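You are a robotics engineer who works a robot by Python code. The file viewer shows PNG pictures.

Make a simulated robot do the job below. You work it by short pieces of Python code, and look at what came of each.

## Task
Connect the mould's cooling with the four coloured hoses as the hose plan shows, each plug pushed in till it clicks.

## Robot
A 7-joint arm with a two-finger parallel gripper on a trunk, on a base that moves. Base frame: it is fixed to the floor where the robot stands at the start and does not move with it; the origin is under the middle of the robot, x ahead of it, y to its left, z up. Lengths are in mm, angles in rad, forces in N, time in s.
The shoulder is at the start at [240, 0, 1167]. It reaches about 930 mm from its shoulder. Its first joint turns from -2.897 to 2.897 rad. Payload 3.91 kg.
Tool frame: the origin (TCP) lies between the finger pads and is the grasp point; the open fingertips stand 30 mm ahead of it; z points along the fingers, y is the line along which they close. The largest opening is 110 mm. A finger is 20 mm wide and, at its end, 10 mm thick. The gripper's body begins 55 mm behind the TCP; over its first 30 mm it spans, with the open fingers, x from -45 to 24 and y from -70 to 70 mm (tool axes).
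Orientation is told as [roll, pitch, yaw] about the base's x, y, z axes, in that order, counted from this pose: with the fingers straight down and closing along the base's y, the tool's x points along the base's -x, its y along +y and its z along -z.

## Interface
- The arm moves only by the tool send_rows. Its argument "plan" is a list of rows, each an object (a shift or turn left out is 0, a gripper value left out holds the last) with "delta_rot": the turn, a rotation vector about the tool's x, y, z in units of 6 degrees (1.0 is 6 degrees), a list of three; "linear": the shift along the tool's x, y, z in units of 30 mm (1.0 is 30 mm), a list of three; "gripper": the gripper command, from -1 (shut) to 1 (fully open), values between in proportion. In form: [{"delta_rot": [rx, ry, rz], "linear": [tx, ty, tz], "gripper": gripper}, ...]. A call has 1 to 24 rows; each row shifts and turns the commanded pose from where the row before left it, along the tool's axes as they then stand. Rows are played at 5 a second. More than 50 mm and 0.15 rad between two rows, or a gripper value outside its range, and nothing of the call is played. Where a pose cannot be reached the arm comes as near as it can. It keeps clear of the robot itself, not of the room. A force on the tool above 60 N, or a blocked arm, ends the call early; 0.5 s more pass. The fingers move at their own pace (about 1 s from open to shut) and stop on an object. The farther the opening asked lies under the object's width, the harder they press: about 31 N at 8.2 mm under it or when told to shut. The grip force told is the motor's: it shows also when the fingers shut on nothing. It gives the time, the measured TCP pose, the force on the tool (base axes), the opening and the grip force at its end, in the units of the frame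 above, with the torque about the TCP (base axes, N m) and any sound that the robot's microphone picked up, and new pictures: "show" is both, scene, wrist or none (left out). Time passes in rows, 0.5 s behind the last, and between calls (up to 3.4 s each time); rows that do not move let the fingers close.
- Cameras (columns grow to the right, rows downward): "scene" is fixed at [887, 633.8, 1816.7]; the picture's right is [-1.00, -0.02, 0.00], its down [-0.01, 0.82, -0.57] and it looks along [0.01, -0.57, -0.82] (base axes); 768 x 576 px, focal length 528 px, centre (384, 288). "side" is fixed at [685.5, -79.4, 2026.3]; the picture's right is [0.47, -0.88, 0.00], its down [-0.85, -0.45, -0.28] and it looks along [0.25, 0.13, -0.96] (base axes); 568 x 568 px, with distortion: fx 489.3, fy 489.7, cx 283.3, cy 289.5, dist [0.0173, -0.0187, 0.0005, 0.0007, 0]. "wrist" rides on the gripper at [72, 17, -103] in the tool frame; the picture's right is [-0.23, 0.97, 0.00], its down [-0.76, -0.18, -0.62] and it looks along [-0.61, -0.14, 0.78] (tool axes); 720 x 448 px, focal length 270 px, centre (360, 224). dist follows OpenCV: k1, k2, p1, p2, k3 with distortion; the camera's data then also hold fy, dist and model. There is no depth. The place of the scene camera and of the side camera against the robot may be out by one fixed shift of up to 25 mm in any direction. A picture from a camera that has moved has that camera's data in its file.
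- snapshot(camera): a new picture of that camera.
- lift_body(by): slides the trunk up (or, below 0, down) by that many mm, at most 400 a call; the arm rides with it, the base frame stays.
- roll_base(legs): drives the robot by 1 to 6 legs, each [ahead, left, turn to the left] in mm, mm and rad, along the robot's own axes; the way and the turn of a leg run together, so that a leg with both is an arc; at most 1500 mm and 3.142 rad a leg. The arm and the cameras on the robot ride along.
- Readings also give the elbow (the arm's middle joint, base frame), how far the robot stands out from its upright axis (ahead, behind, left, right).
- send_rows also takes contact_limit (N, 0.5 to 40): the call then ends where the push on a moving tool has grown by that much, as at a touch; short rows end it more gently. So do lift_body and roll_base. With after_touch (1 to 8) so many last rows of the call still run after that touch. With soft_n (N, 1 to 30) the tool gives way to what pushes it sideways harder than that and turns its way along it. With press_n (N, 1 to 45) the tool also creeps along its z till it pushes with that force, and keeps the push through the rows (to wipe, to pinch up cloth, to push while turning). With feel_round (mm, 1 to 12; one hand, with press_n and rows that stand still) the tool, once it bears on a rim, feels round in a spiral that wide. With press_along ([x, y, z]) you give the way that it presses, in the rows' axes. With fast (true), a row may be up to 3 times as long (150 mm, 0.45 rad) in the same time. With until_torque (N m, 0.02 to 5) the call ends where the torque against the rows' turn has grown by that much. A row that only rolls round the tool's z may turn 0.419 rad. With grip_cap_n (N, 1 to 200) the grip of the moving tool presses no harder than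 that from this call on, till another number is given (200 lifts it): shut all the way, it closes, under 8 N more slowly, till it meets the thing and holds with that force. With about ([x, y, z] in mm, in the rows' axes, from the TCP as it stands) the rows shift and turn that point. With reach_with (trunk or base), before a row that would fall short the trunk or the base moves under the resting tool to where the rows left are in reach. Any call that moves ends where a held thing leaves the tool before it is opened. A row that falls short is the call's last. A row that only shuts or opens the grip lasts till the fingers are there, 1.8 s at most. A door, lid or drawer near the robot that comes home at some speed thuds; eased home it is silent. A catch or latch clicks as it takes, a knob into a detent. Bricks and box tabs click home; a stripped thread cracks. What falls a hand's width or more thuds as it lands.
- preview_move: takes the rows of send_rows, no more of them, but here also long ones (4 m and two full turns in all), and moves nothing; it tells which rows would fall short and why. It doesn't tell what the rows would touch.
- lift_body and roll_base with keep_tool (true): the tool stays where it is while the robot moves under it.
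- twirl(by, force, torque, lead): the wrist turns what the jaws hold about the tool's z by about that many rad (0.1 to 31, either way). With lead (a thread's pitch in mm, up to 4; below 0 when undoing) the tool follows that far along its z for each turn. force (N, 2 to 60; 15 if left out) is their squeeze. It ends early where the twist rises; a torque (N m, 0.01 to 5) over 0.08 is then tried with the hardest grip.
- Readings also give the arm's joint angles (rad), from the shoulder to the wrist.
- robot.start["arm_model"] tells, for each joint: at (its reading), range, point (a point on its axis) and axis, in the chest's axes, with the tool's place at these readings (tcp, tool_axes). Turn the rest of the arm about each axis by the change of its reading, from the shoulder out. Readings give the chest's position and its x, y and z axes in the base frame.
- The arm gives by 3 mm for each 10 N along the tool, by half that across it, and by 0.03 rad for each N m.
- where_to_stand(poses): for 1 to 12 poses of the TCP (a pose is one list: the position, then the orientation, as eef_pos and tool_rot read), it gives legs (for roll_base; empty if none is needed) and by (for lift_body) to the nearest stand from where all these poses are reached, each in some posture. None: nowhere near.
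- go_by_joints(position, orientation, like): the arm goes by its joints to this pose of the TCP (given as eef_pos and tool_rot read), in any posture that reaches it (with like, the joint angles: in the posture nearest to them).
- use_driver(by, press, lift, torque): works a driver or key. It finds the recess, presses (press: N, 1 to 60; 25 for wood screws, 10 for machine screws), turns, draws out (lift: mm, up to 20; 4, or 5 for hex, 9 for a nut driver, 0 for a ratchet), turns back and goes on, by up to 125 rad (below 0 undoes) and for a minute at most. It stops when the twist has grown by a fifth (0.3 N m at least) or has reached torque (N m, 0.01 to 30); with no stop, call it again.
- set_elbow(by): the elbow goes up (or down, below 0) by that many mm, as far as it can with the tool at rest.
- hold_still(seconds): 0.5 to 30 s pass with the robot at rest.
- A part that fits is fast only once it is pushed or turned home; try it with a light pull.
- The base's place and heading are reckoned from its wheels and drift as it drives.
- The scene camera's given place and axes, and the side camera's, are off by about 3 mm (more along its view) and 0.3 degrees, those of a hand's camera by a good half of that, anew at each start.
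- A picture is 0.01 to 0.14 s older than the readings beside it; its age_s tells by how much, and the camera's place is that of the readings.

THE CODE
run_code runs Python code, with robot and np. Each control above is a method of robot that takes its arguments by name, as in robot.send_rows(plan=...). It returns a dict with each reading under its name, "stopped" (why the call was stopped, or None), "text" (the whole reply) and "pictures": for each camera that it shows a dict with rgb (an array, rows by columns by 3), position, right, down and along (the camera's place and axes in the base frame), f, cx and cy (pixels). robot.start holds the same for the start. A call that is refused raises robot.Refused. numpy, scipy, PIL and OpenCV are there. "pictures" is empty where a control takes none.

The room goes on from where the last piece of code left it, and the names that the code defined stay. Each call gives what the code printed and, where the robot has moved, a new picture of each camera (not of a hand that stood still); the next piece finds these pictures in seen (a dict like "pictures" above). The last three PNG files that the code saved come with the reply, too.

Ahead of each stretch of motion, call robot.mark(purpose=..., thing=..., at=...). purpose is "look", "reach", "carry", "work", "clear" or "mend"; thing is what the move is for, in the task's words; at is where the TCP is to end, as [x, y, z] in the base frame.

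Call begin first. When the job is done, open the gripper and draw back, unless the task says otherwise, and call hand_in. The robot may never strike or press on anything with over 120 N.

Request:
begin()

```text
The code runs in /workdir/runs/start0.
t: 0.0
eef_pos: [460.9, -213.2, 1216.6]
tool_rot: [0.001, -0.002, 0.0]
ft_force: [1.0, -0.4, 0.7]
torque: [-0.02, -0.01, 0.0]
width: 110.1
grip_force: 0.0
joint angles: [-0.405, 1.854, 0.929, 2.175, -2.197, -1.892, -1.969]
elbow: [562.6, 107.6, 1288.6]
trunk travel left (down, up): [-682.0, 0.0]
robot x, y, heading: [1.8, 0.1, -0.001]
stands out: [639.0, 340.0, 340.0, 340.0]
chest position: [140.5, 1.1, 1167.0]
chest axes: [[1.0, 0.0, 0.0], [0.0, 1.0, 0.0], [0.0, 0.0, 1.0]]
at 0 s; pictures: scene, wrist, side
```

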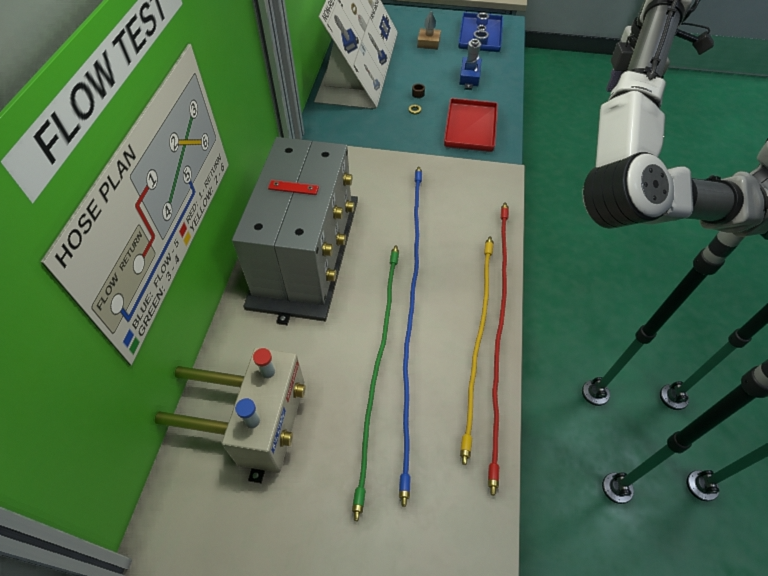

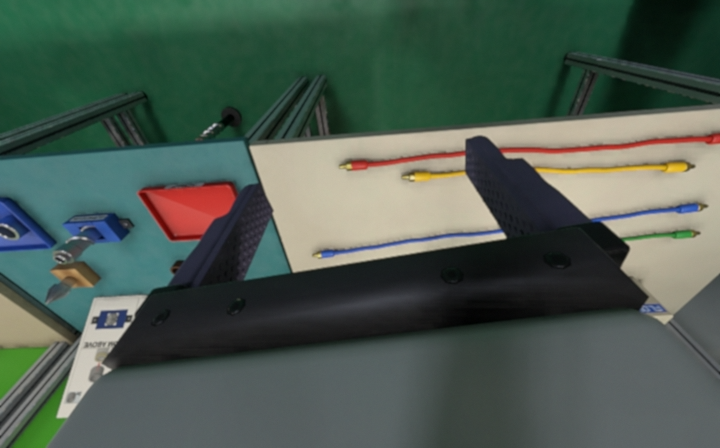

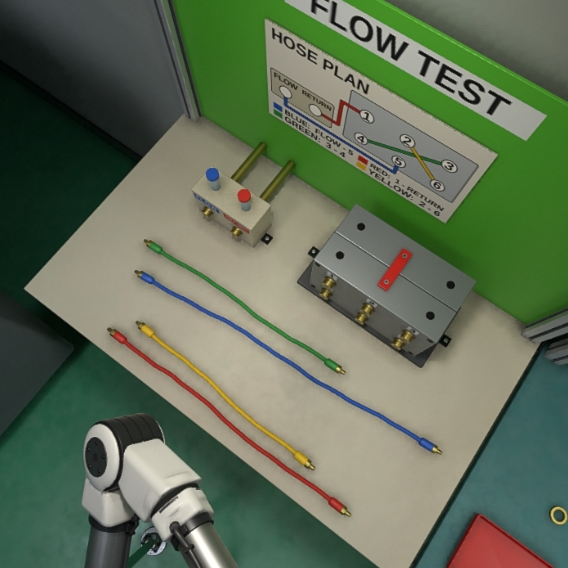

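```python
import json, os
from PIL import Image
print(os.getcwd())
s=robot.start
for k,v in s.items():
    if k!='pictures': print(k, v)
for c,p in s['pictures'].items():
    print(c,{k:v for k,v in p.items() if k!='rgb'}, p['rgb'].shape)
def crop(img,box,sc,name):
    im=Image.fromarray(img).crop(box); im=im.resize((int(im.width*sc),int(im.height*sc)),Image.LANCZOS); im.save(name)
crop(s['pictures']['side']['rgb'],(250,10,510,230),4.5,'plan.png')
crop(s['pictures']['side']['rgb'],(170,130,480,390),4,'side_m.png')
crop(s['pictures']['scene']['rgb'],(200,120,400,500),3.5,'scene_m.png')
```

```text
/workdir/runs/start0
stopped None
text t: 0.0
eef_pos: [460.9, -213.2, 1216.6]
tool_rot: [0.001, -0.002, 0.0]
ft_force: [1.0, -0.4, 0.7]
torque: [-0.02, -0.01, 0.0]
width: 110.1
grip_force: 0.0
joint angles: [-0.405, 1.854, 0.929, 2.175, -2.197, -1.892, -1.969]
elbow: [562.6, 107.6, 1288.6]
trunk travel left (down, up): [-682.0, 0.0]
robot x, y, heading: [1.8, 0.1, -0.001]
stands out: [639.0, 340.0, 340.0, 340.0]
chest position: [140.5, 1.1, 1167.0]
chest axes: [[1.0, 0.0, 0.0], [0.0, 1.0, 0.0], [0.0, 0.0, 1.0]]
t 0.0
eef_pos [460.9, -213.2, 1216.6]
tool_rot [0.001, -0.002, 0.0]
ft_force [1.0, -0.4, 0.7]
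torque [-0.02, -0.01, 0.0]
width 110.1
grip_force 0.0
joint angles [-0.405, 1.854, 0.929, 2.175, -2.197, -1.892, -1.969]
elbow [562.6, 107.6, 1288.6]
trunk travel left (down, up) [-682.0, 0.0]
robot x, y, heading [1.8, 0.1, -0.001]
stands out [639.0, 340.0, 340.0, 340.0]
chest position [140.5, 1.1, 1167.0]
chest axes [[1.0, 0.0, 0.0], [0.0, 1.0, 0.0], [0.0, 0.0, 1.0]]
arm_model {'at': [-0.40439, 1.85389, 0.92852, 2.17398, -2.19719, -1.89124, -1.9696], 'range': [[-2.86234, 2.86234], [-1.15192, 2.16421], [-2.56563, 2.56563], [0.03491, 2.56563], [-2.86234, 2.86234], [-2.00713, 2.00713], [-3.00197, 3.00197]], 'point': [[100.0, 0.0, 100.0], [100.0, 0.0, 0.0], [195.3, 40.8, 30.2], [423.5, 107.7, 120.9], [410.0, 1.8, 176.8], [319.9, -212.3, 253.9], [319.9, -212.3, 183.9]], 'axis': [[0.0, 0.0, -1.0], [0.3934, -0.9194, 0.0], [0.8828, 0.3778, 0.2793], [0.4413, -0.4627, -0.7689], [-0.368, -0.8748, 0.3152], [-0.9217, 0.3878, 0.0], [-0.0001, -0.0002, -1.0]], 'slides': [False, False, False, False, False, False, False], 'tcp': [319.8, -212.3, 48.9], 'tool_axes': [[-1.0, -0.0005, 0.0001], [-0.0005, 1.0, -0.0002], [-0.0001, -0.0002, -1.0]]}
scene {'position': array([ 887. ,  633.8, 1816.7]), 'right': array([-0.9999, -0.017 ,  0.    ]), 'down': array([-0.0139,  0.8199, -0.5723]), 'along': array([ 0.0097, -0.5722, -0.82  ]), 'f': 528.4, 'cx': 384.0, 'cy': 288.0, 'age_s': 0.034} (576, 768, 3)
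wrist {'position': array([ 386.6, -196.3, 1321.8]), 'right': array([ 2.283e-01,  9.736e-01, -4.000e-04]), 'down': array([ 0.7607, -0.1781,  0.6243]), 'along': array([ 0.6077, -0.1428, -0.7812]), 'f': 270.3, 'cx': 360.0, 'cy': 224.0, 'age_s': 0.032} (448, 720, 3)
side {'position': array([ 685.5,  -79.4, 2026.3]), 'right': array([ 0.4664, -0.8846,  0.    ]), 'down': array([-0.8493, -0.4478, -0.2796]), 'along': array([ 0.2473,  0.1304, -0.9601]), 'f': 489.3, 'cx': 283.3, 'cy': 289.5, 'fy': 489.7, 'dist': array([ 0.0173, -0.0187,  0.0005,  0.0007,  0.    ]), 'model': 'radial', 'age_s': 0.038} (568, 568, 3)
at 0 s; pictures: plan.png, side_m.png, scene_m.png
```

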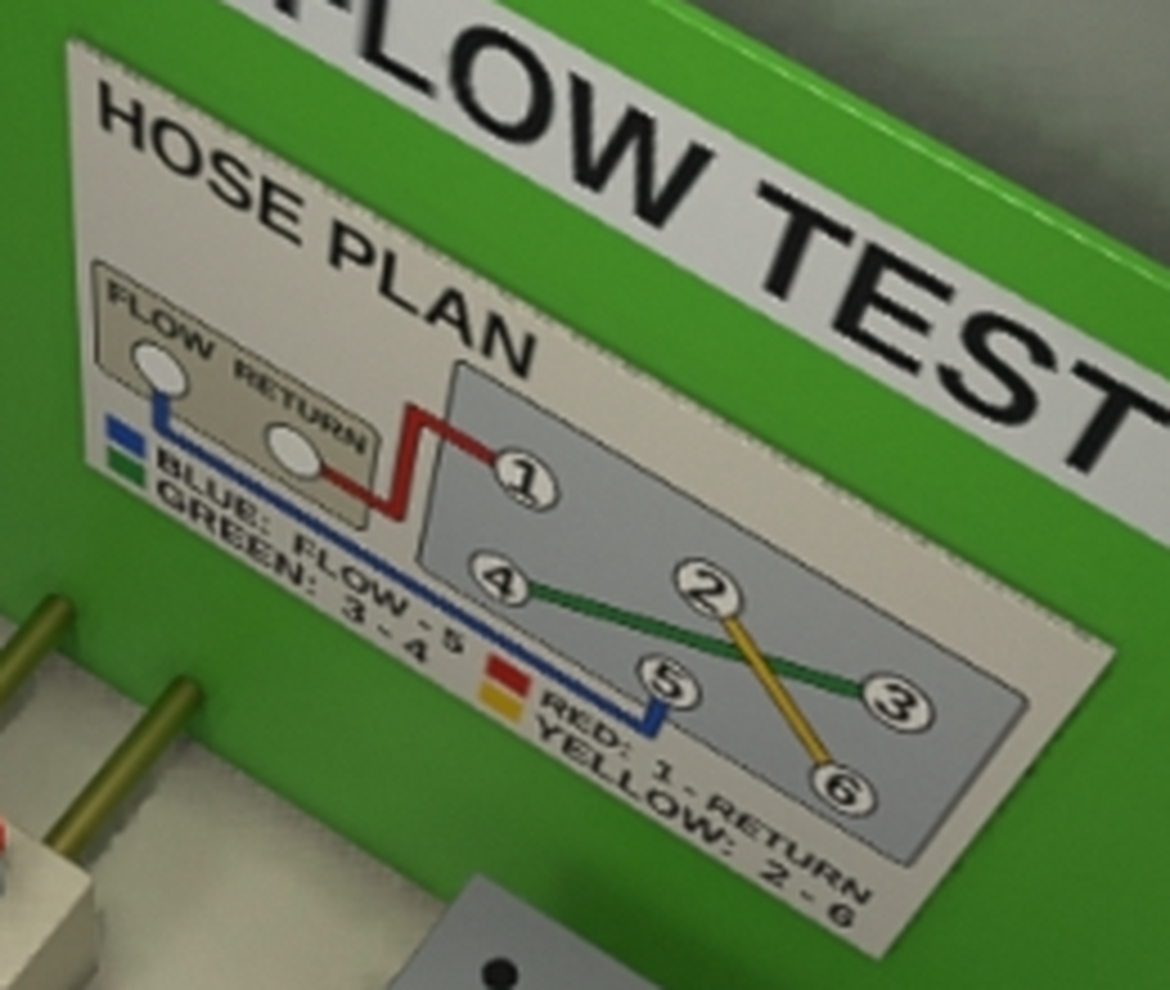

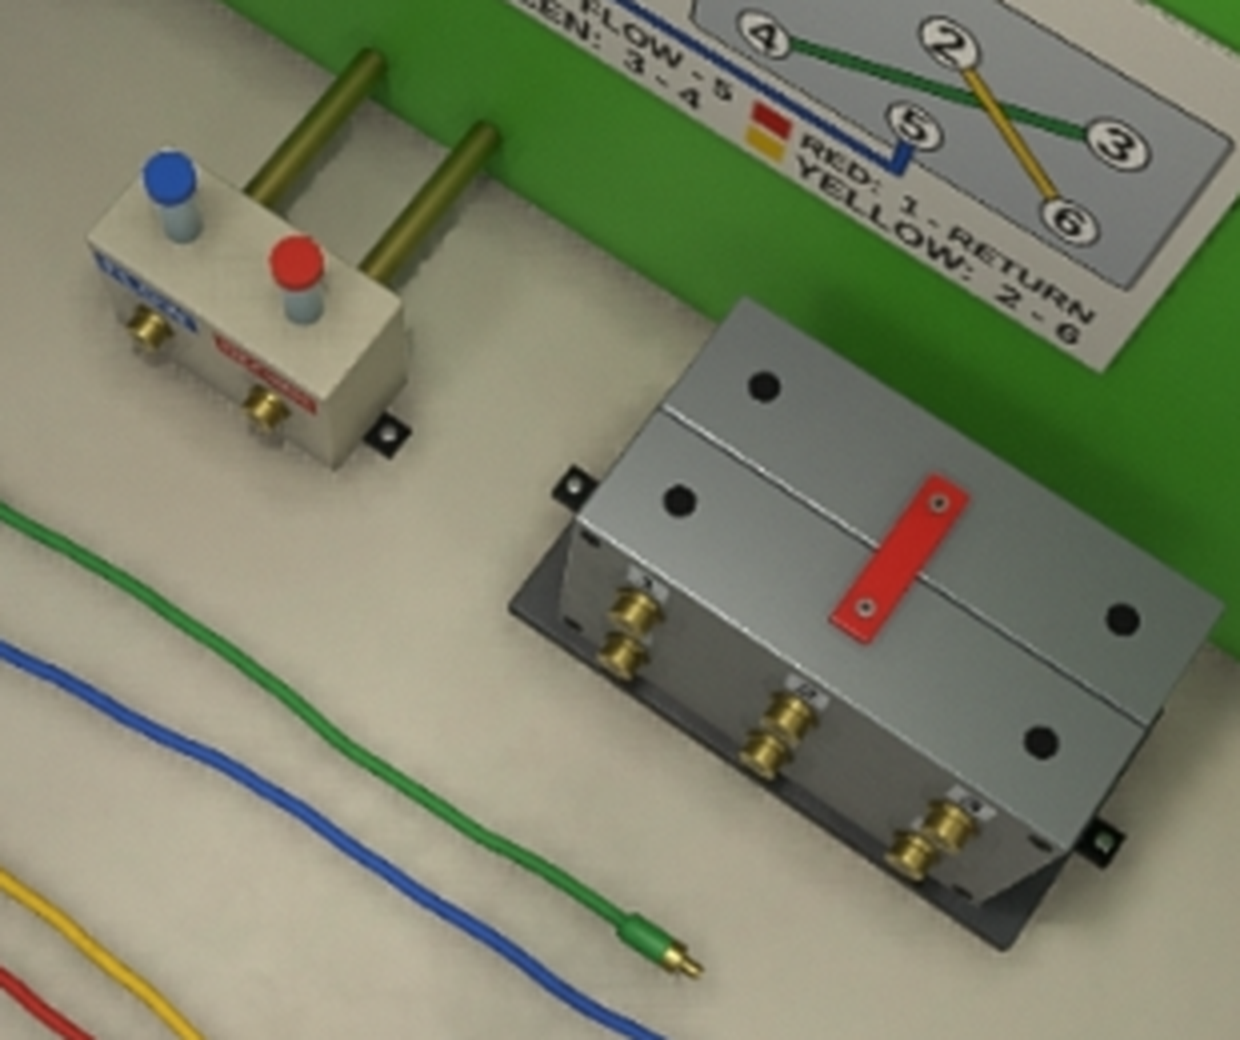

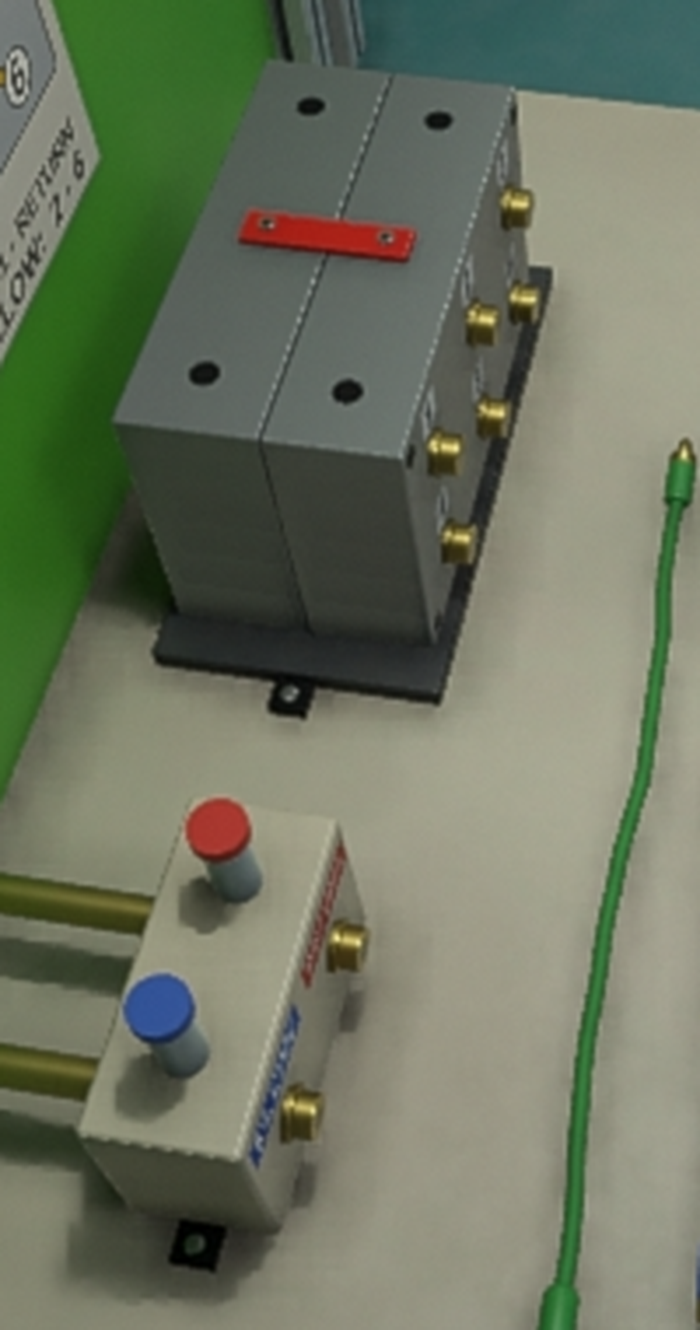

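```python
import cv2
def avg(cam,n=8):
    ims=[]
    for i in range(n):
        r=robot.snapshot(camera=cam)
        p=r['pictures'][cam]; ims.append(p['rgb'].astype(float))
    p=dict(p); p['rgb']=np.clip(np.mean(ims,0)+.5,0,255).astype(np.uint8); return p
SC=avg('scene'); SD=avg('side'); W0=avg('wrist')
def ray(p,u,v):
    if 'dist' in p and p.get('dist') is not None:
        K=np.array([[p['f'],0,p['cx']],[0,p['fy'],p['cy']],[0,0,1]])
        x,y=cv2.undistortPoints(np.array([[[u,v]]],float),K,np.array(p['dist']))[0,0]
    else: x,y=(u-p['cx'])/p['f'],(v-p['cy'])/p['f']
    d=x*np.array(p['right'])+y*np.array(p['down'])+np.array(p['along']); return np.array(p['position'],float),d/np.linalg.norm(d)
def proj(p,X):
    X=np.atleast_2d(X)-p['position']; c=np.stack([X@p['right'],X@p['down'],X@p['along']],1)
    if 'dist' in p and p.get('dist') is not None:
        K=np.array([[p['f'],0,p['cx']],[0,p['fy'],p['cy']],[0,0,1]])
        return cv2.projectPoints(c,np.zeros(3),np.zeros(3),K,np.array(p['dist']))[0][:,0].squeeze()
    return np.stack([p['cx']+p['f']*c[:,0]/c[:,2],p['cy']+p['f']*c[:,1]/c[:,2]],1).squeeze()
def tri(*obs):
    A=np.zeros((3,3));b=np.zeros(3);rs=[]
    for p,u,v in obs:
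        o,d=ray(p,u,v);M=np.eye(3)-np.outer(d,d);A+=M;b+=M@o;rs.append((o,M))
    X=np.linalg.solve(A,b); return X,[round(float(np.linalg.norm(M@(X-o))),1) for o,M in rs]
def onz(p,u,v,z):
    o,d=ray(p,u,v); return o+d*(z-o[2])/d[2]
from PIL import ImageDraw
def gcrop(img,box,sc,name=None,step=10,pts=None):
    im=Image.fromarray(img).crop(box); im=im.resize((int(im.width*sc),int(im.height*sc)),Image.BICUBIC)
    d=ImageDraw.Draw(im)
    for x in range((box[0]//step+1)*step,box[2],step):
        X=(x-box[0]+.5)*sc; d.line([(X,0),(X,8)],fill=(255,255,0)); d.text((X-8,9),str(x),fill=(255,255,0))
    for y in range((box[1]//step+1)*step,box[3],step):
        Y=(y-box[1]+.5)*sc; d.line([(0,Y),(8,Y)],fill=(255,255,0)); d.text((10,Y-5),str(y),fill=(255,255,0))
    if pts is not None:
        for u,v in np.atleast_2d(pts):
            X=(u-box[0]+.5)*sc;Y=(v-box[1]+.5)*sc; d.ellipse([X-1.5,Y-1.5,X+1.5,Y+1.5],fill=(255,0,255))
    if name: im.save(name)
    return im
gcrop(SC['rgb'],(270,160,380,300),8,'a.png')
gcrop(SD['rgb'],(300,255,440,375),8,'b.png')
gcrop(SC['rgb'],(220,340,330,490),8,'c.png')
np.set_printoptions(precision=2,suppress=True,linewidth=160)
```

```text
at 0 s; pictures: a.png, b.png, c.png
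```

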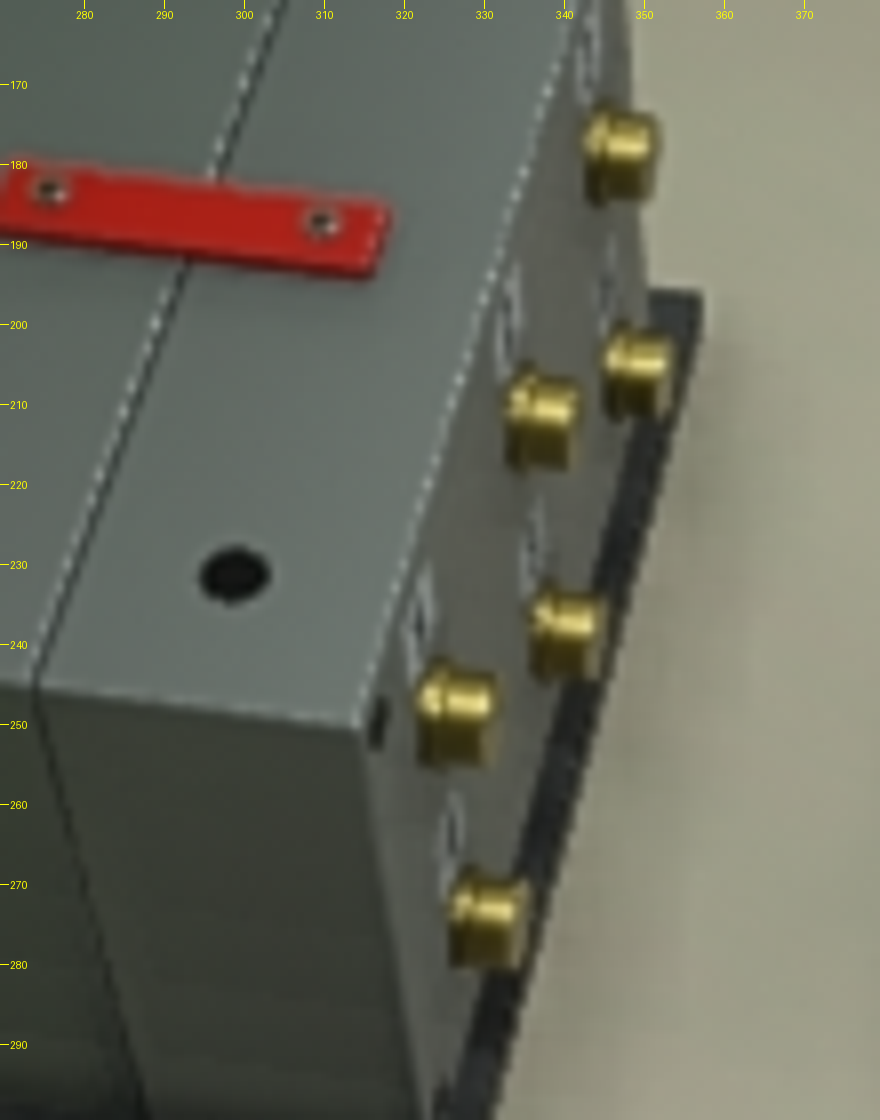

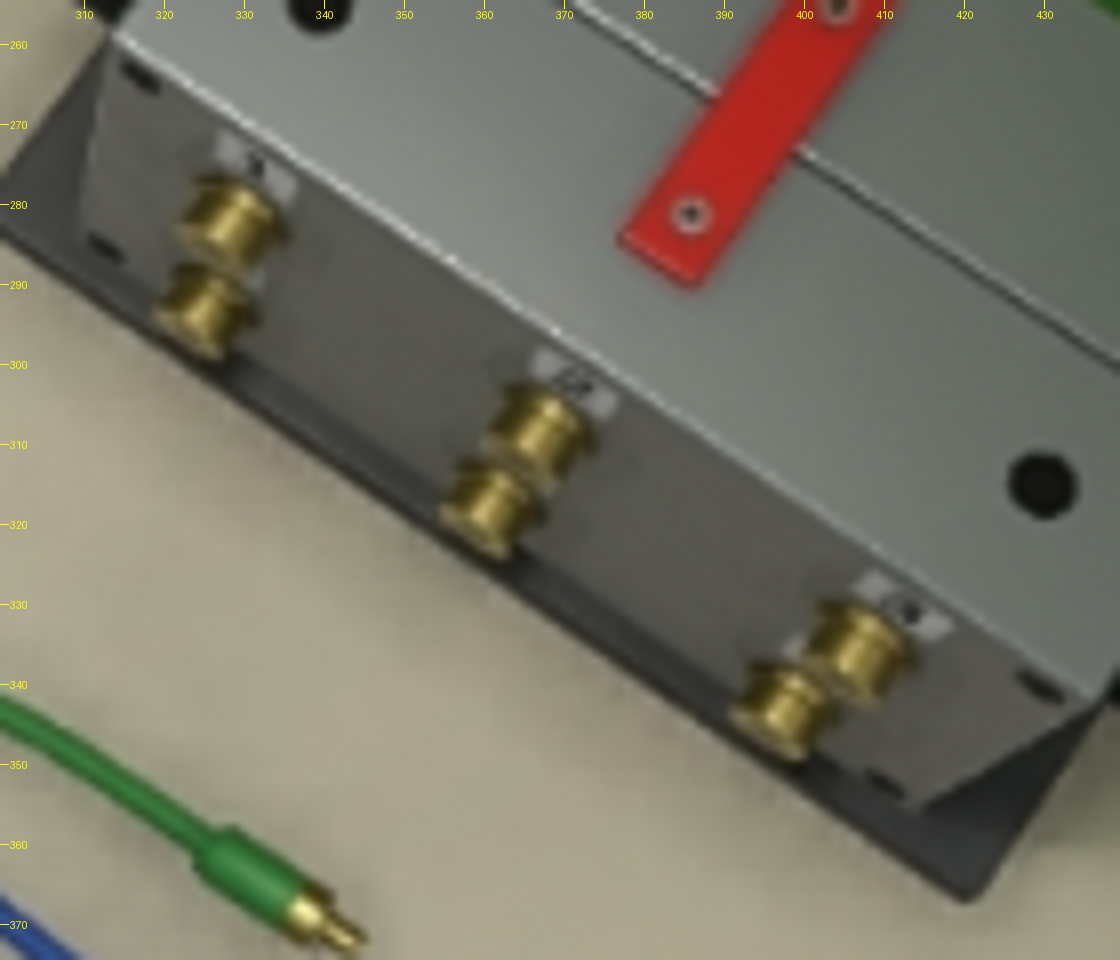

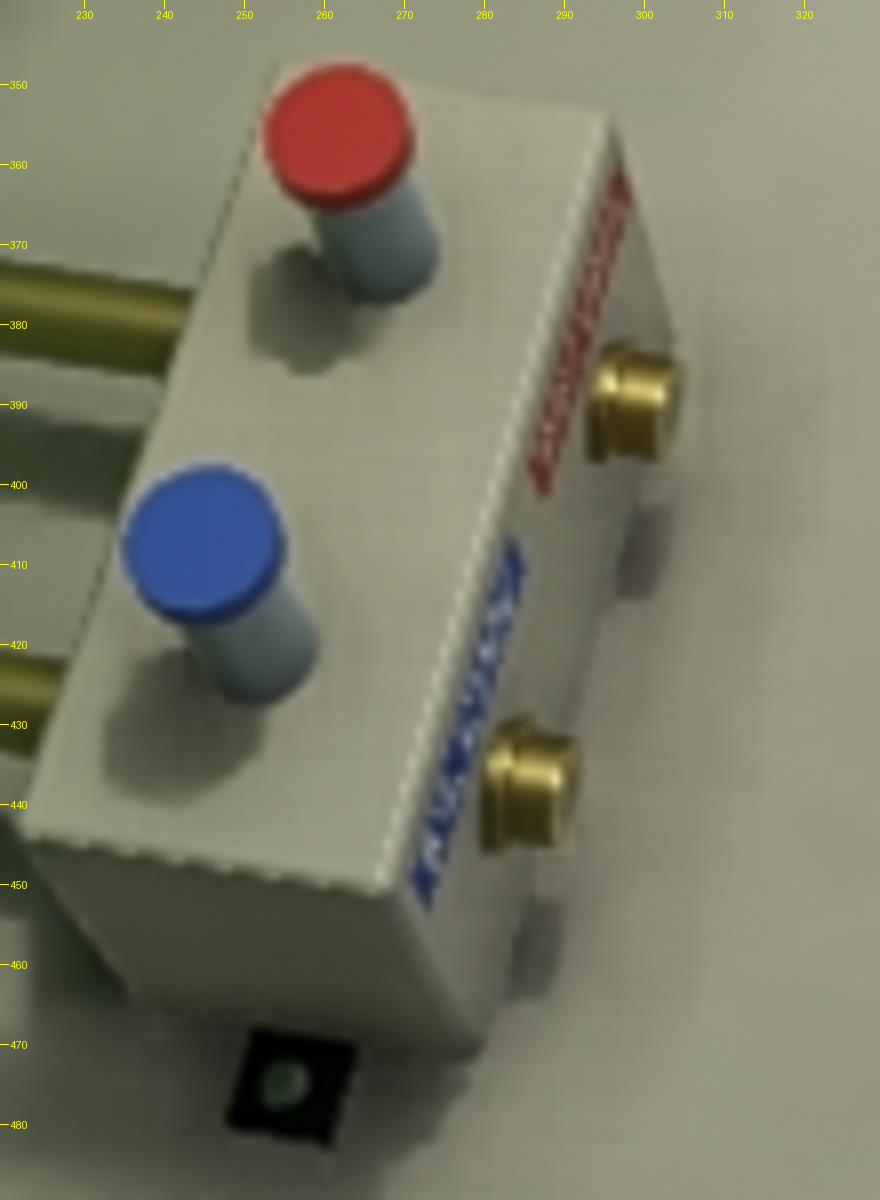

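```python
def montage(items,name,cols):
    ims=[gcrop(p['rgb'] if isinstance(p,dict) else p,b,sc,pts=(pts[0] if pts else None)) for p,b,sc,*pts in items]
    w=max(i.width for i in ims);h=max(i.height for i in ims)
    M=Image.new('RGB',(w*cols,h*((len(ims)+cols-1)//cols)))
    for k,i in enumerate(ims): M.paste(i,((k%cols)*w,(k//cols)*h))
    M.save(name)
def bx(u,v,r=22): return (u-r,v-r,u+r,v+r)
sc_c=[(394,256),(418,176),(489,246),(504,212),(359,502),(405,490),(466,449),(494,478)]
sd_c=[(336,366),(430,446),(305,461),(340,506),(153,246),(145,277),(146,329),(118,336)]
montage([(SC,bx(*c),8) for c in sc_c],'a.png',4)
montage([(SD,bx(*c),8) for c in sd_c],'b.png',4)
gcrop(SD['rgb'],(180,155,290,255),9,'c.png')
```

```text
at 0 s; pictures: a.png, b.png, c.png
```

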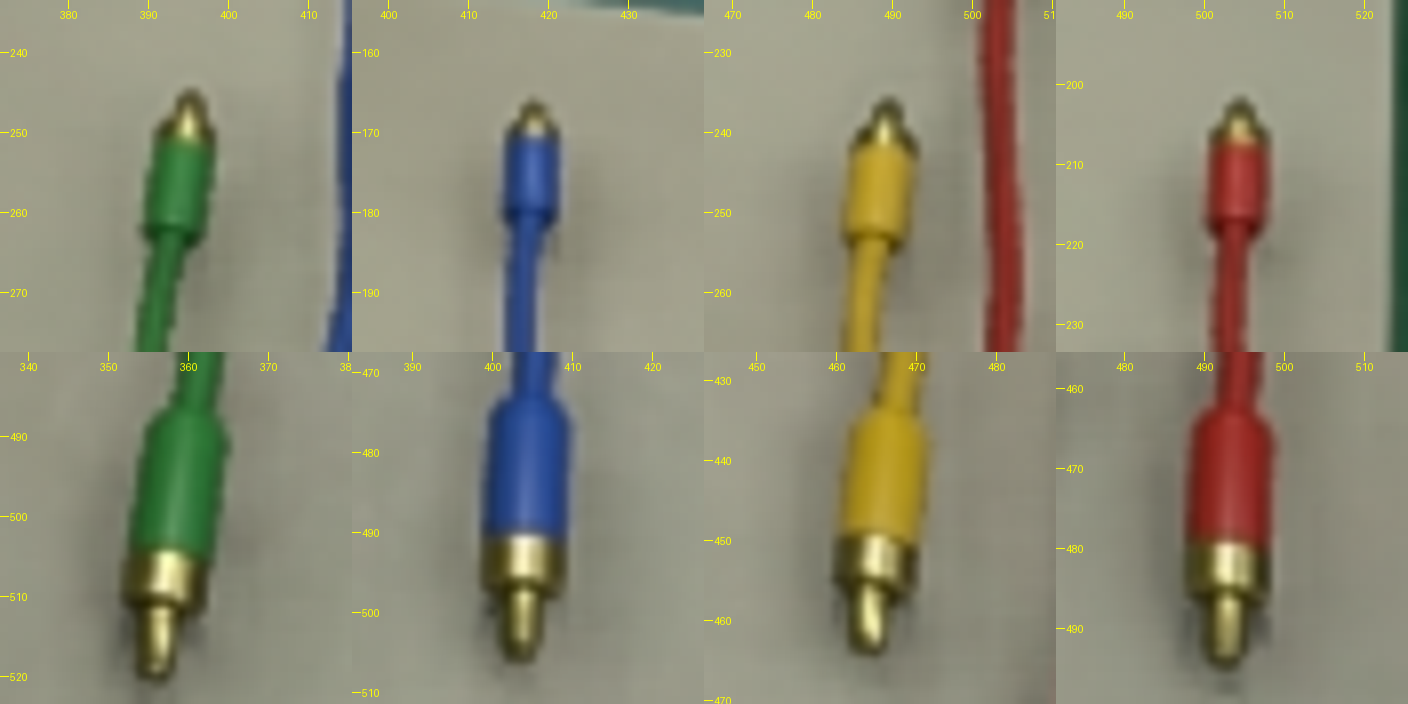

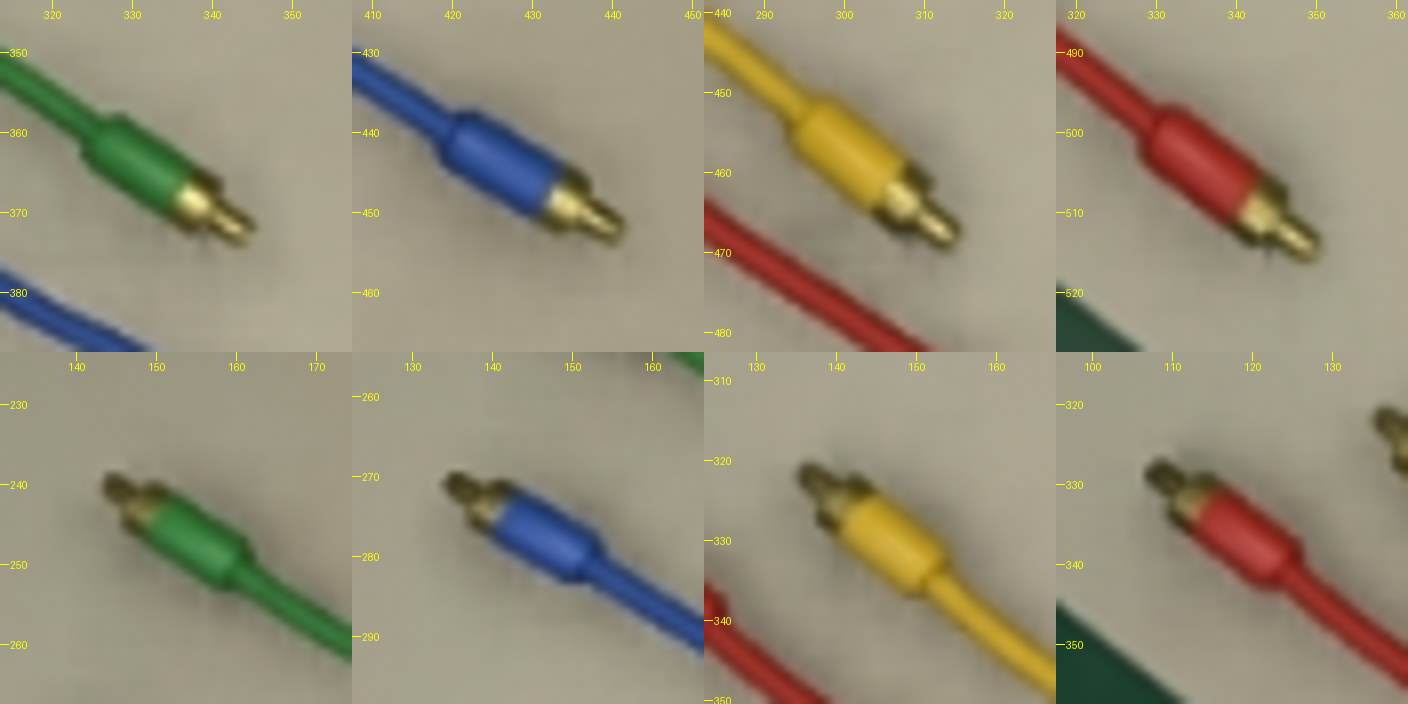

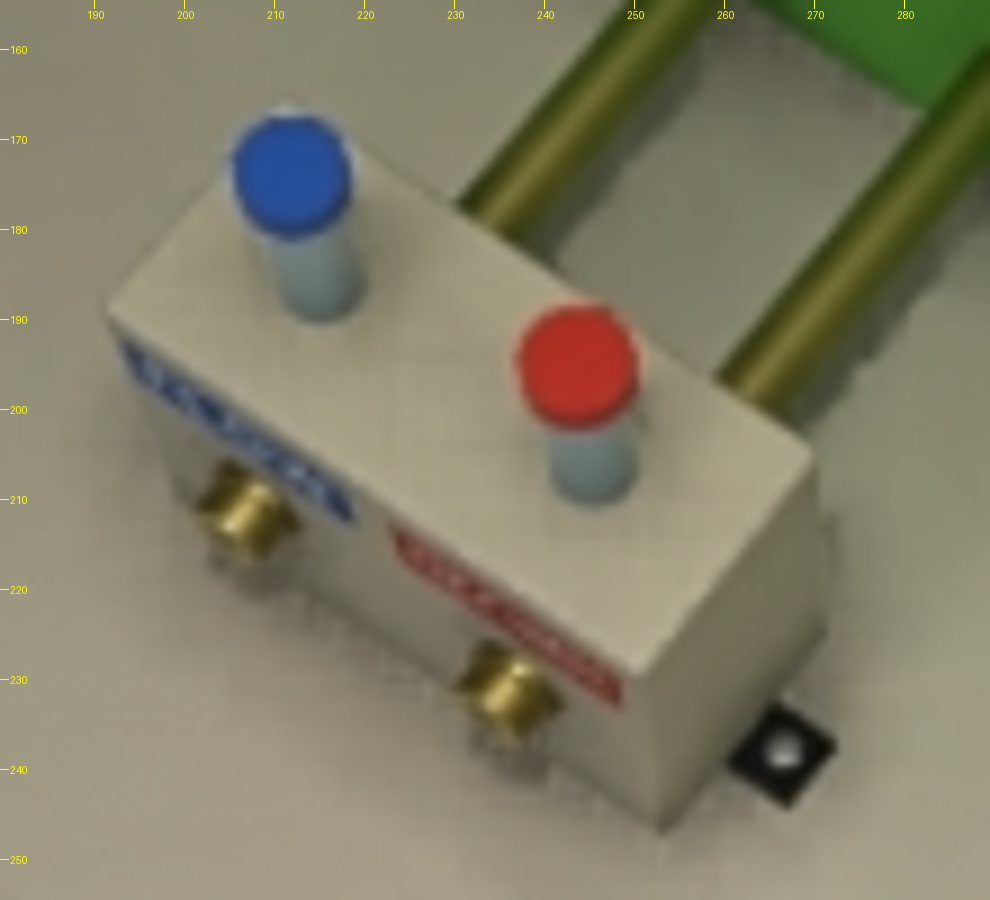

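```python
L={
'G_R tip':((395.2,245.8),(344.6,372.6)),
'B_R tip':((418.2,167),(440.9,452.4)),
'Y_R tip':((489.5,236.8),(313.8,468.3)),
'R_R tip':((504.5,202.8),(349.7,514.8)),
'G_L tip':((355.8,519.5),(144.2,239.8)),
'B_L tip':((403.8,504.8),(135,270.8)),
'Y_L tip':((464.2,463),(135.8,321.3)),
'R_L tip':((492.7,493.6),(107.6,328)),
'G_R back':((392.8,262.6),(325.7,361)),
'B_R back':((417.6,180.5),(420,440.4)),
'Y_R back':((487.6,253),(295.3,453.3)),
'R_R back':((503.8,217.3),(329.6,499.5)),
'G_L back':((360.4,489),(160.5,250.3)),
'B_L back':((405,475.5),(152.2,280.6)),
'Y_L back':((466.7,436),(152,334.5)),
'R_L back':((493.6,465.3),(124.4,340.5)),
'screw1':((309.7,187.3),(385.8,281.2)),
'screw2':((275.6,183.2),(404.2,255.2)),
'hole':((298.8,231.3),(339.5,255)),
'mcornerFL':((314.3,250.3),(313.3,259.4)),
'redcap':((261.7,355.7),(243.6,194.7)),
'bluecap':((244.8,406.7),(211.9,173.7)),
'manFR':((295.3,353.6),(250.3,229)),
'manFL':((267.5,450.7),(191.5,188.8)),
'manFRb':((304.2,382),(253,247)),
's1':((330.6,249.8),(325.7,285.3)),
's2':((340.8,212.8),(363.7,311.7)),
's3':((350.6,179.3),(404.3,339.5)),
's4':((334.4,275),(322.7,296.3)),
's5':((343.9,239.3),(358.8,321)),
's6':((352.9,206.3),(395.6,346.3)),
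'ret':((303.3,390.3),(234.5,234)),
'flow':((290.5,438.3),(205.3,214.2)),
}
T={}
for k,(a,b) in L.items():
    T[k],e=tri((SC,*a),(SD,*b)); print(k,T[k],e)
gcrop(W0['rgb'],(290,120,460,280),6,'a.png',pts=[proj(W0,T[k]) for k in T])
gcrop(W0['rgb'],(620,110,720,260),6,'b.png',pts=[proj(W0,T[k]) for k in T])
```

```text
G_R tip [ 872.59 -144.18  871.8 ] [1.8, 1.8]
B_R tip [ 814.09 -411.3   869.97] [1.8, 1.8]
Y_R tip [ 651.75 -175.23  871.74] [2.2, 2.2]
R_R tip [ 603.88 -286.34  870.71] [2.3, 2.3]
G_L tip [935.41 447.82 875.5 ] [1.7, 1.7]
B_L tip [855.23 423.45 875.91] [2.0, 2.0]
Y_L tip [748.39 352.09 876.95] [2.2, 2.2]
R_L tip [703.27 402.9  876.38] [2.2, 2.2]
G_R back [876.84 -93.26 873.82] [2.8, 2.8]
B_R back [ 816.2  -359.8   871.28] [2.3, 2.3]
Y_R back [ 660.97 -124.55  874.18] [2.7, 2.7]
R_R back [ 611.75 -234.03  875.12] [2.9, 2.9]
G_L back [930.56 397.94 872.54] [1.1, 1.1]
B_L back [853.41 373.91 872.32] [1.4, 1.4]
Y_L back [739.61 301.99 872.72] [2.4, 2.4]
R_L back [696.17 353.24 870.65] [1.7, 1.7]
screw1 [1046.03 -126.71 1071.37] [1.3, 1.3]
screw2 [1115.18 -136.97 1071.39] [1.3, 1.3]
hole [1056.39  -17.83 1063.92] [1.7, 1.7]
mcornerFL [1022.99   26.32 1062.48] [2.0, 2.0]
redcap [1092.44  233.66 1044.04] [1.5, 1.5]
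bluecap [1105.03  321.9  1043.94] [1.9, 1.9]
manFR [1049.36  197.    982.92] [2.2, 2.2]
manFL [1074.27  369.63  982.25] [1.9, 1.9]
manFRb [1048.6   197.85  867.52] [1.3, 1.3]
s1 [1000.9   -18.54 1009.13] [2.0, 2.0]
s2 [ 986.56 -116.59 1009.35] [2.6, 2.6]
s3 [ 972.11 -217.56 1007.5 ] [2.2, 2.2]
s4 [999.81 -19.24 924.7 ] [2.2, 2.2]
s5 [ 986.28 -119.02  922.25] [2.0, 2.0]
s6 [ 971.6  -217.72  923.43] [1.8, 1.8]
ret [1039.11  240.21  924.34] [1.0, 1.0]
flow [1051.5   329.18  924.55] [1.3, 1.3]
at 0 s; pictures: a.png, b.png
```

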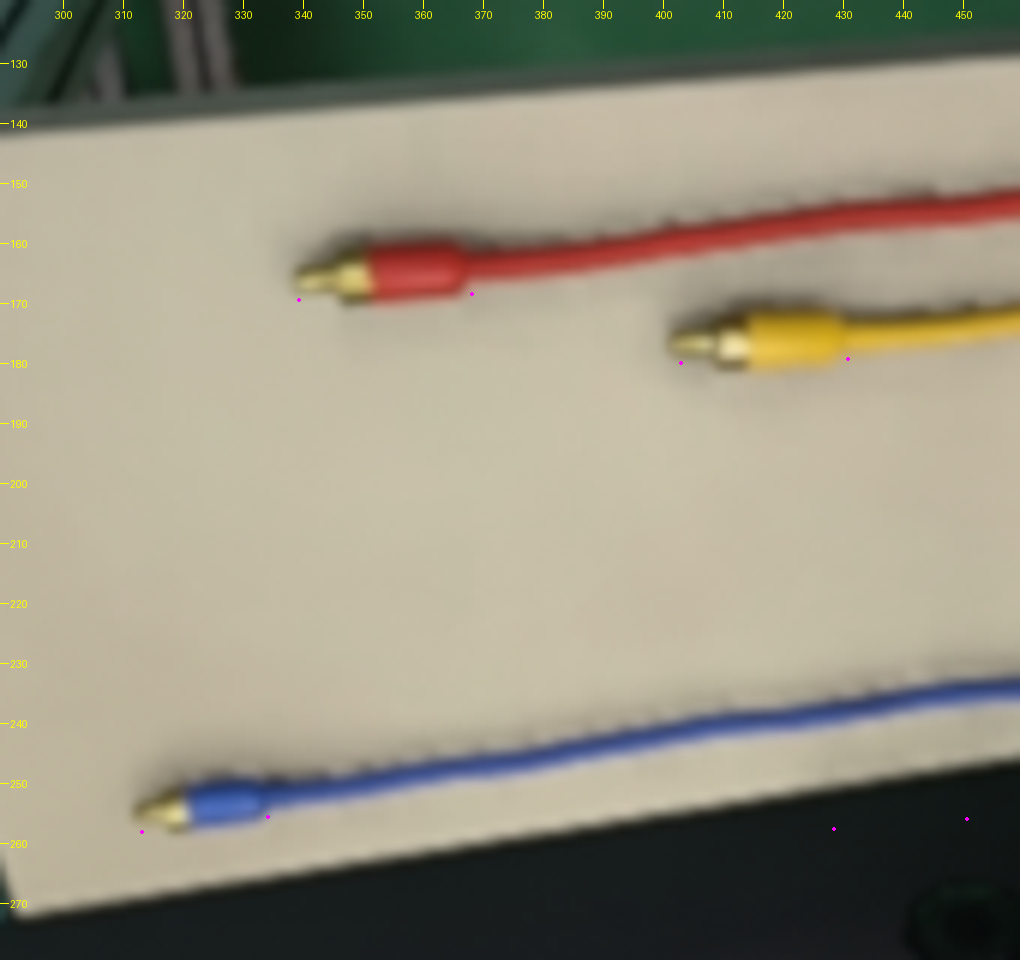

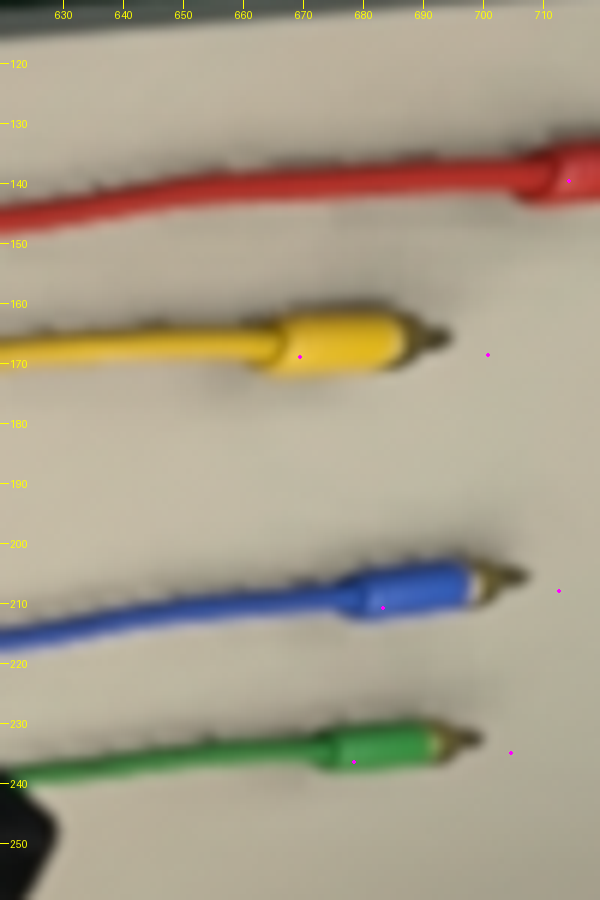

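```python
from scipy.optimize import least_squares
from scipy.spatial.transform import Rotation as Rot
wp={'R_R tip':(339,166.3),'Y_R tip':(402,177),'B_R tip':(312.7,254.5),'Y_L tip':(693.5,165.7),'B_L tip':(706.2,205.5),'G_L tip':(698.8,232.6)}
f=lambda s:np.concatenate([proj(W0,T[k]+s)-np.array(v) for k,v in wp.items()])
r=least_squares(f,np.zeros(3)); print('shift',r.x,r.fun); SH=r.x
for uv in [(524,166),(519,570),(352,147)]: print('scene edge',onz(SC,*uv,864))
for uv in [(25,288),(380,567),(183,116),(536,343)]: print('side edge',onz(SD,*uv,864))
AM=robot.start['arm_model']
q0=np.array(AM['at']);PT=np.array(AM['point']);AX=np.array(AM['axis']);AX/=np.linalg.norm(AX,axis=1)[:,None];RG=np.array(AM['range'])
def fk(q):
    R=np.eye(3);t=np.zeros(3);pts=[]
    for i in range(7):
        pts.append(R@PT[i]+t)
        Ri=Rot.from_rotvec(AX[i]*(q[i]-q0[i])).as_matrix()
        t=R@(PT[i]-Ri@PT[i])+t;R=R@Ri
    return R@np.array(AM['tcp'])+t,R@np.array(AM['tool_axes']).T,pts
R0=np.diag([-1.,1,-1])
def rpy2R(r): return Rot.from_euler('xyz',r).as_matrix()@R0
def R2rpy(R): return Rot.from_matrix(R@R0.T).as_euler('xyz')
def gripR(yaw,tilt,roll=0,flip=False,pitch=0):
    # plug points along heading yaw; tool leans back by tilt; roll about the plug axis
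    R=Rot.from_euler('z',yaw,degrees=True).as_matrix()@Rot.from_euler('y',-pitch,degrees=True).as_matrix()@Rot.from_euler('x',roll,degrees=True).as_matrix()@Rot.from_euler('y',-tilt,degrees=True).as_matrix()@R0
    return R@np.diag([-1.,-1,1]) if flip else R
print(gripR(0,35))
def ik(p,R,qs,chest,w=0.02,qref=None):
    qref=qs if qref is None else qref
    def f(q):
        a,b,_=fk(q); return np.concatenate([(a+chest-p)/100,Rot.from_matrix(b@R.T).as_rotvec()*3,w*(q-qref)])
    r=least_squares(f,np.clip(qs,RG[:,0]+.06,RG[:,1]-.06),bounds=(RG[:,0]+.05,RG[:,1]-.05)); return r.x,np.linalg.norm(r.fun[:6])
def follow(poses,chest,qs):
    q=qs.copy();p,R,_=fk(q);p=p+chest
    for name,p2,R2 in poses:
        rv=Rot.from_matrix(R2@R.T).as_rotvec();e=0
        for a in np.linspace(0,1,9)[1:]:
            q,ee=ik(p+(p2-p)*a,Rot.from_rotvec(rv*a).as_matrix()@R,q,chest);e=max(e,ee)
        p,R=p2,R2;print(name,q,round(e,3),'elbow',(fk(q)[2][3]+chest).round())
def hp(name,X,yaw,tilt=35,roll=0,flip=False):
    R=gripR(yaw,tilt,roll,flip); return name,np.array(X,float)-R[:,2]*28,R
seq=lambda fl:[hp('G_R',(875,-108,873),-95,flip=fl),hp('3',(947,-214,1008),-8,flip=fl),hp('G_L',(900,220,873),85,flip=fl),hp('4',(975,-15,924),-8,flip=fl),
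 hp('B_L',(854,390,873),88,flip=fl),hp('flow',(1026,333,924),-8,flip=fl),hp('B_R',(815,-300,873),-92,flip=fl),hp('5',(961,-115,924),-8,flip=fl),
 hp('Y_R',(658,-140,873),-100,flip=fl),hp('6',(947,-214,924),-8,roll=50,flip=fl),hp('Y_L',(720,100,873),80,flip=fl),hp('2',(961,-115,1008),-8,flip=fl),
 hp('R_L',(698,368,873),82,flip=fl),hp('ret',(1014,244,924),-8,flip=fl),hp('R_R',(620,-100,873),-98,flip=fl),hp('1',(975,-15,1008),-8,flip=fl)]
follow(seq(False),np.array([140.5+120,1,1167]),q0)
```

```text
shift [ -0.07  -1.61 -11.32] [-0.06  0.51 -0.5   0.17  0.43  0.39  0.3   0.23 -0.07 -0.59 -0.03 -0.8 ]
scene edge [ 537.96 -427.13  864.  ]
scene edge [672.68 516.16 864.  ]
scene edge [ 992.6  -494.04  864.  ]
side edge [690.78 644.92 864.  ]
side edge [ 539.95 -387.1   864.  ]
side edge [1295.9   554.86  864.  ]
side edge [1148.78 -517.15  864.  ]
[[-0.82  0.    0.57]
 [ 0.    1.    0.  ]
 [-0.57  0.   -0.82]]
G_R [-0.87  1.03  1.33  1.67 -1.54 -1.48  0.95] 0.0 elbow [590. 218. 990.]
3 [-0.41  1.2   1.17  1.83 -0.72 -1.72 -0.96] 0.0 elbow [ 685.  107. 1049.]
G_L [-0.99  1.18  1.46  1.63 -0.61 -1.96 -1.93] 0.0 elbow [ 573.  262. 1034.]
4 [-0.95  1.32  1.52  1.87 -0.91 -1.25 -0.81] 0.0 elbow [ 594.  263. 1080.]
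B_L [-1.27  1.21  1.47  1.56 -0.6  -1.77 -1.7 ] 0.0 elbow [ 493.  315. 1045.]
flow [-1.15  1.32  1.32  1.16 -1.35 -1.09  0.19] 0.0 elbow [ 536.  306. 1084.]
B_R [-0.58  1.17  1.53  1.81 -1.45 -1.15  0.45] 0.0 elbow [ 657.  155. 1029.]
5 [-0.73  1.17  1.41  1.88 -0.74 -1.46 -0.9 ] 0.0 elbow [ 633.  196. 1032.]
Y_R [-1.25  1.15  1.75  2.37 -1.51 -1.25  0.65] 0.0 elbow [ 498.  299. 1015.]
6 [-0.12  1.41  1.71  1.54 -0.53 -1.96 -0.9 ] 0.0 elbow [ 717.    8. 1105.]
Y_L [-1.04  1.58  1.9   2.32 -1.09 -1.88 -2.69] 0.0 elbow [ 572.  294. 1160.]
2 [-0.74  1.76  1.63  1.89 -1.18 -1.16 -1.14] 0.0 elbow [ 646.  214. 1233.]
R_L [-1.65  1.67  1.92  2.13 -0.89 -1.47 -2.05] 0.0 elbow [ 365.  362. 1191.]
ret [-1.18  1.6   1.74  1.45 -1.52 -0.8  -0.17] 0.0 elbow [ 529.  321. 1172.]
R_R [-1.36  1.49  1.92  2.49 -1.63 -0.93  0.7 ] 0.0 elbow [ 466.  344. 1125.]
1 [-0.95  1.67  1.56  1.87 -1.2  -1.14 -0.9 ] 0.0 elbow [ 599.  271. 1202.]
at 0 s; pictures: none, as the robot has not moved
```

```python
def best(p,R,chest,n=6):
    # best joint margin with elbow left of the arm plane and above 1050
    from scipy.optimize import minimize
    out=None
    for qs in ([-0.8,1.6,1.5,1.8,-1.2,-1.3,-0.9],[-0.4,1.9,0.9,1.8,-1.8,-1.5,0.0],[-1.0,1.8,1.7,1.8,-1.0,-1.5,-2.0]):
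        mid=RG.mean(1);half=(RG[:,1]-RG[:,0])/2
        def f(q):
            a,b,pts=fk(q); m=half-np.abs(q-mid)
            return np.concatenate([(a+chest-p)/10,Rot.from_matrix(b@R.T).as_rotvec()*30,0.3*np.maximum(0,0.6-m),[max(0,1120-(pts[3]+chest)[2])/300]])
        r=least_squares(f,np.array(qs));m=(half-np.abs(r.x-mid))
        if np.linalg.norm(r.fun[:6])<.05 and (out is None or m.min()>out[0]): out=(m.min(),m.argmin()+1,r.x)
    return out
for dx,dy in [(80,0),(130,0),(180,0),(130,60),(130,-60)]:
    ch=np.array([140.5+dx,1+dy,1167]);o=[]
    for n,p,R in seq(False):
        b=best(p+SH,R,ch); o.append(f"{n}:{b[0]:.2f}j{b[1]}" if b else n+':X')
    print(dx,dy,' '.join(o))
ps=[list(p+SH)+list(R2rpy(R)) for n,p,R in seq(False)]
print(robot.where_to_stand(poses=[[float(x) for x in ps[i]] for i in (0,1,2,3,4,5,6,8,9,10,12,14)])['text'])
fp=[(x,y,30) for x in (-10,10) for y in (-55,55,-65,65)]
s=robot.start;Rt=rpy2R(s['tool_rot']);print('cam in tool',Rt.T@(W0['position']-np.array(s['eef_pos'])))
montage([(W0,(215,165,295,245),8,[proj(W0,np.array(s['eef_pos'])+Rt@np.array(p)) for p in fp]),(W0,(450,120,530,200),8,[proj(W0,np.array(s['eef_pos'])+Rt@np.array(p)) for p in fp])],'a.png',2)
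```

```text
80 0 G_R:0.60j2 3:0.62j2 G_L:0.49j6 4:0.71j2 B_L:0.57j6 flow:0.73j2 B_R:0.60j2 5:0.72j2 Y_R:0.33j4 6:0.34j6 Y_L:0.30j7 2:0.62j2 R_L:0.53j6 ret:0.73j2 R_R:0.21j4 1:0.70j6
130 0 G_R:0.60j2 3:0.59j6 G_L:0.47j6 4:0.67j4 B_L:0.55j6 flow:0.73j2 B_R:0.60j2 5:0.64j2 Y_R:0.18j4 6:0.27j6 Y_L:0.21j7 2:0.60j2 R_L:0.41j4 ret:0.72j2 R_R:0.06j4 1:0.65j4
180 0 G_R:0.68j4 3:0.54j4 G_L:0.44j6 4:0.49j4 B_L:0.53j6 flow:0.72j2 B_R:0.57j4 5:0.48j4 Y_R:0.04j4 6:0.22j6 Y_L:0.09j4 2:0.47j4 R_L:0.29j4 ret:0.72j2 R_R:-0.07j4 1:0.48j4
130 60 G_R:0.60j2 3:0.58j6 G_L:0.43j6 4:0.62j2 B_L:0.50j6 flow:0.72j2 B_R:0.60j2 5:0.71j4 Y_R:0.20j4 6:0.27j6 Y_L:0.07j7 2:0.61j2 R_L:0.31j4 ret:0.72j2 R_R:0.06j4 1:0.61j6
130 -60 G_R:0.71j2 3:0.60j2 G_L:0.50j6 4:0.68j4 B_L:0.60j6 flow:0.73j2 B_R:0.60j2 5:0.62j4 Y_R:0.19j4 6:0.28j6 Y_L:0.23j4 2:0.61j4 R_L:0.54j4 ret:0.72j2 R_R:0.10j4 1:0.67j4
legs: [[150.0, 75.0, 0.0]]
by: 0.0
cam in tool [  74.09   17.01 -105.33]
at 0 s; pictures: scene, wrist, side, a.png
```

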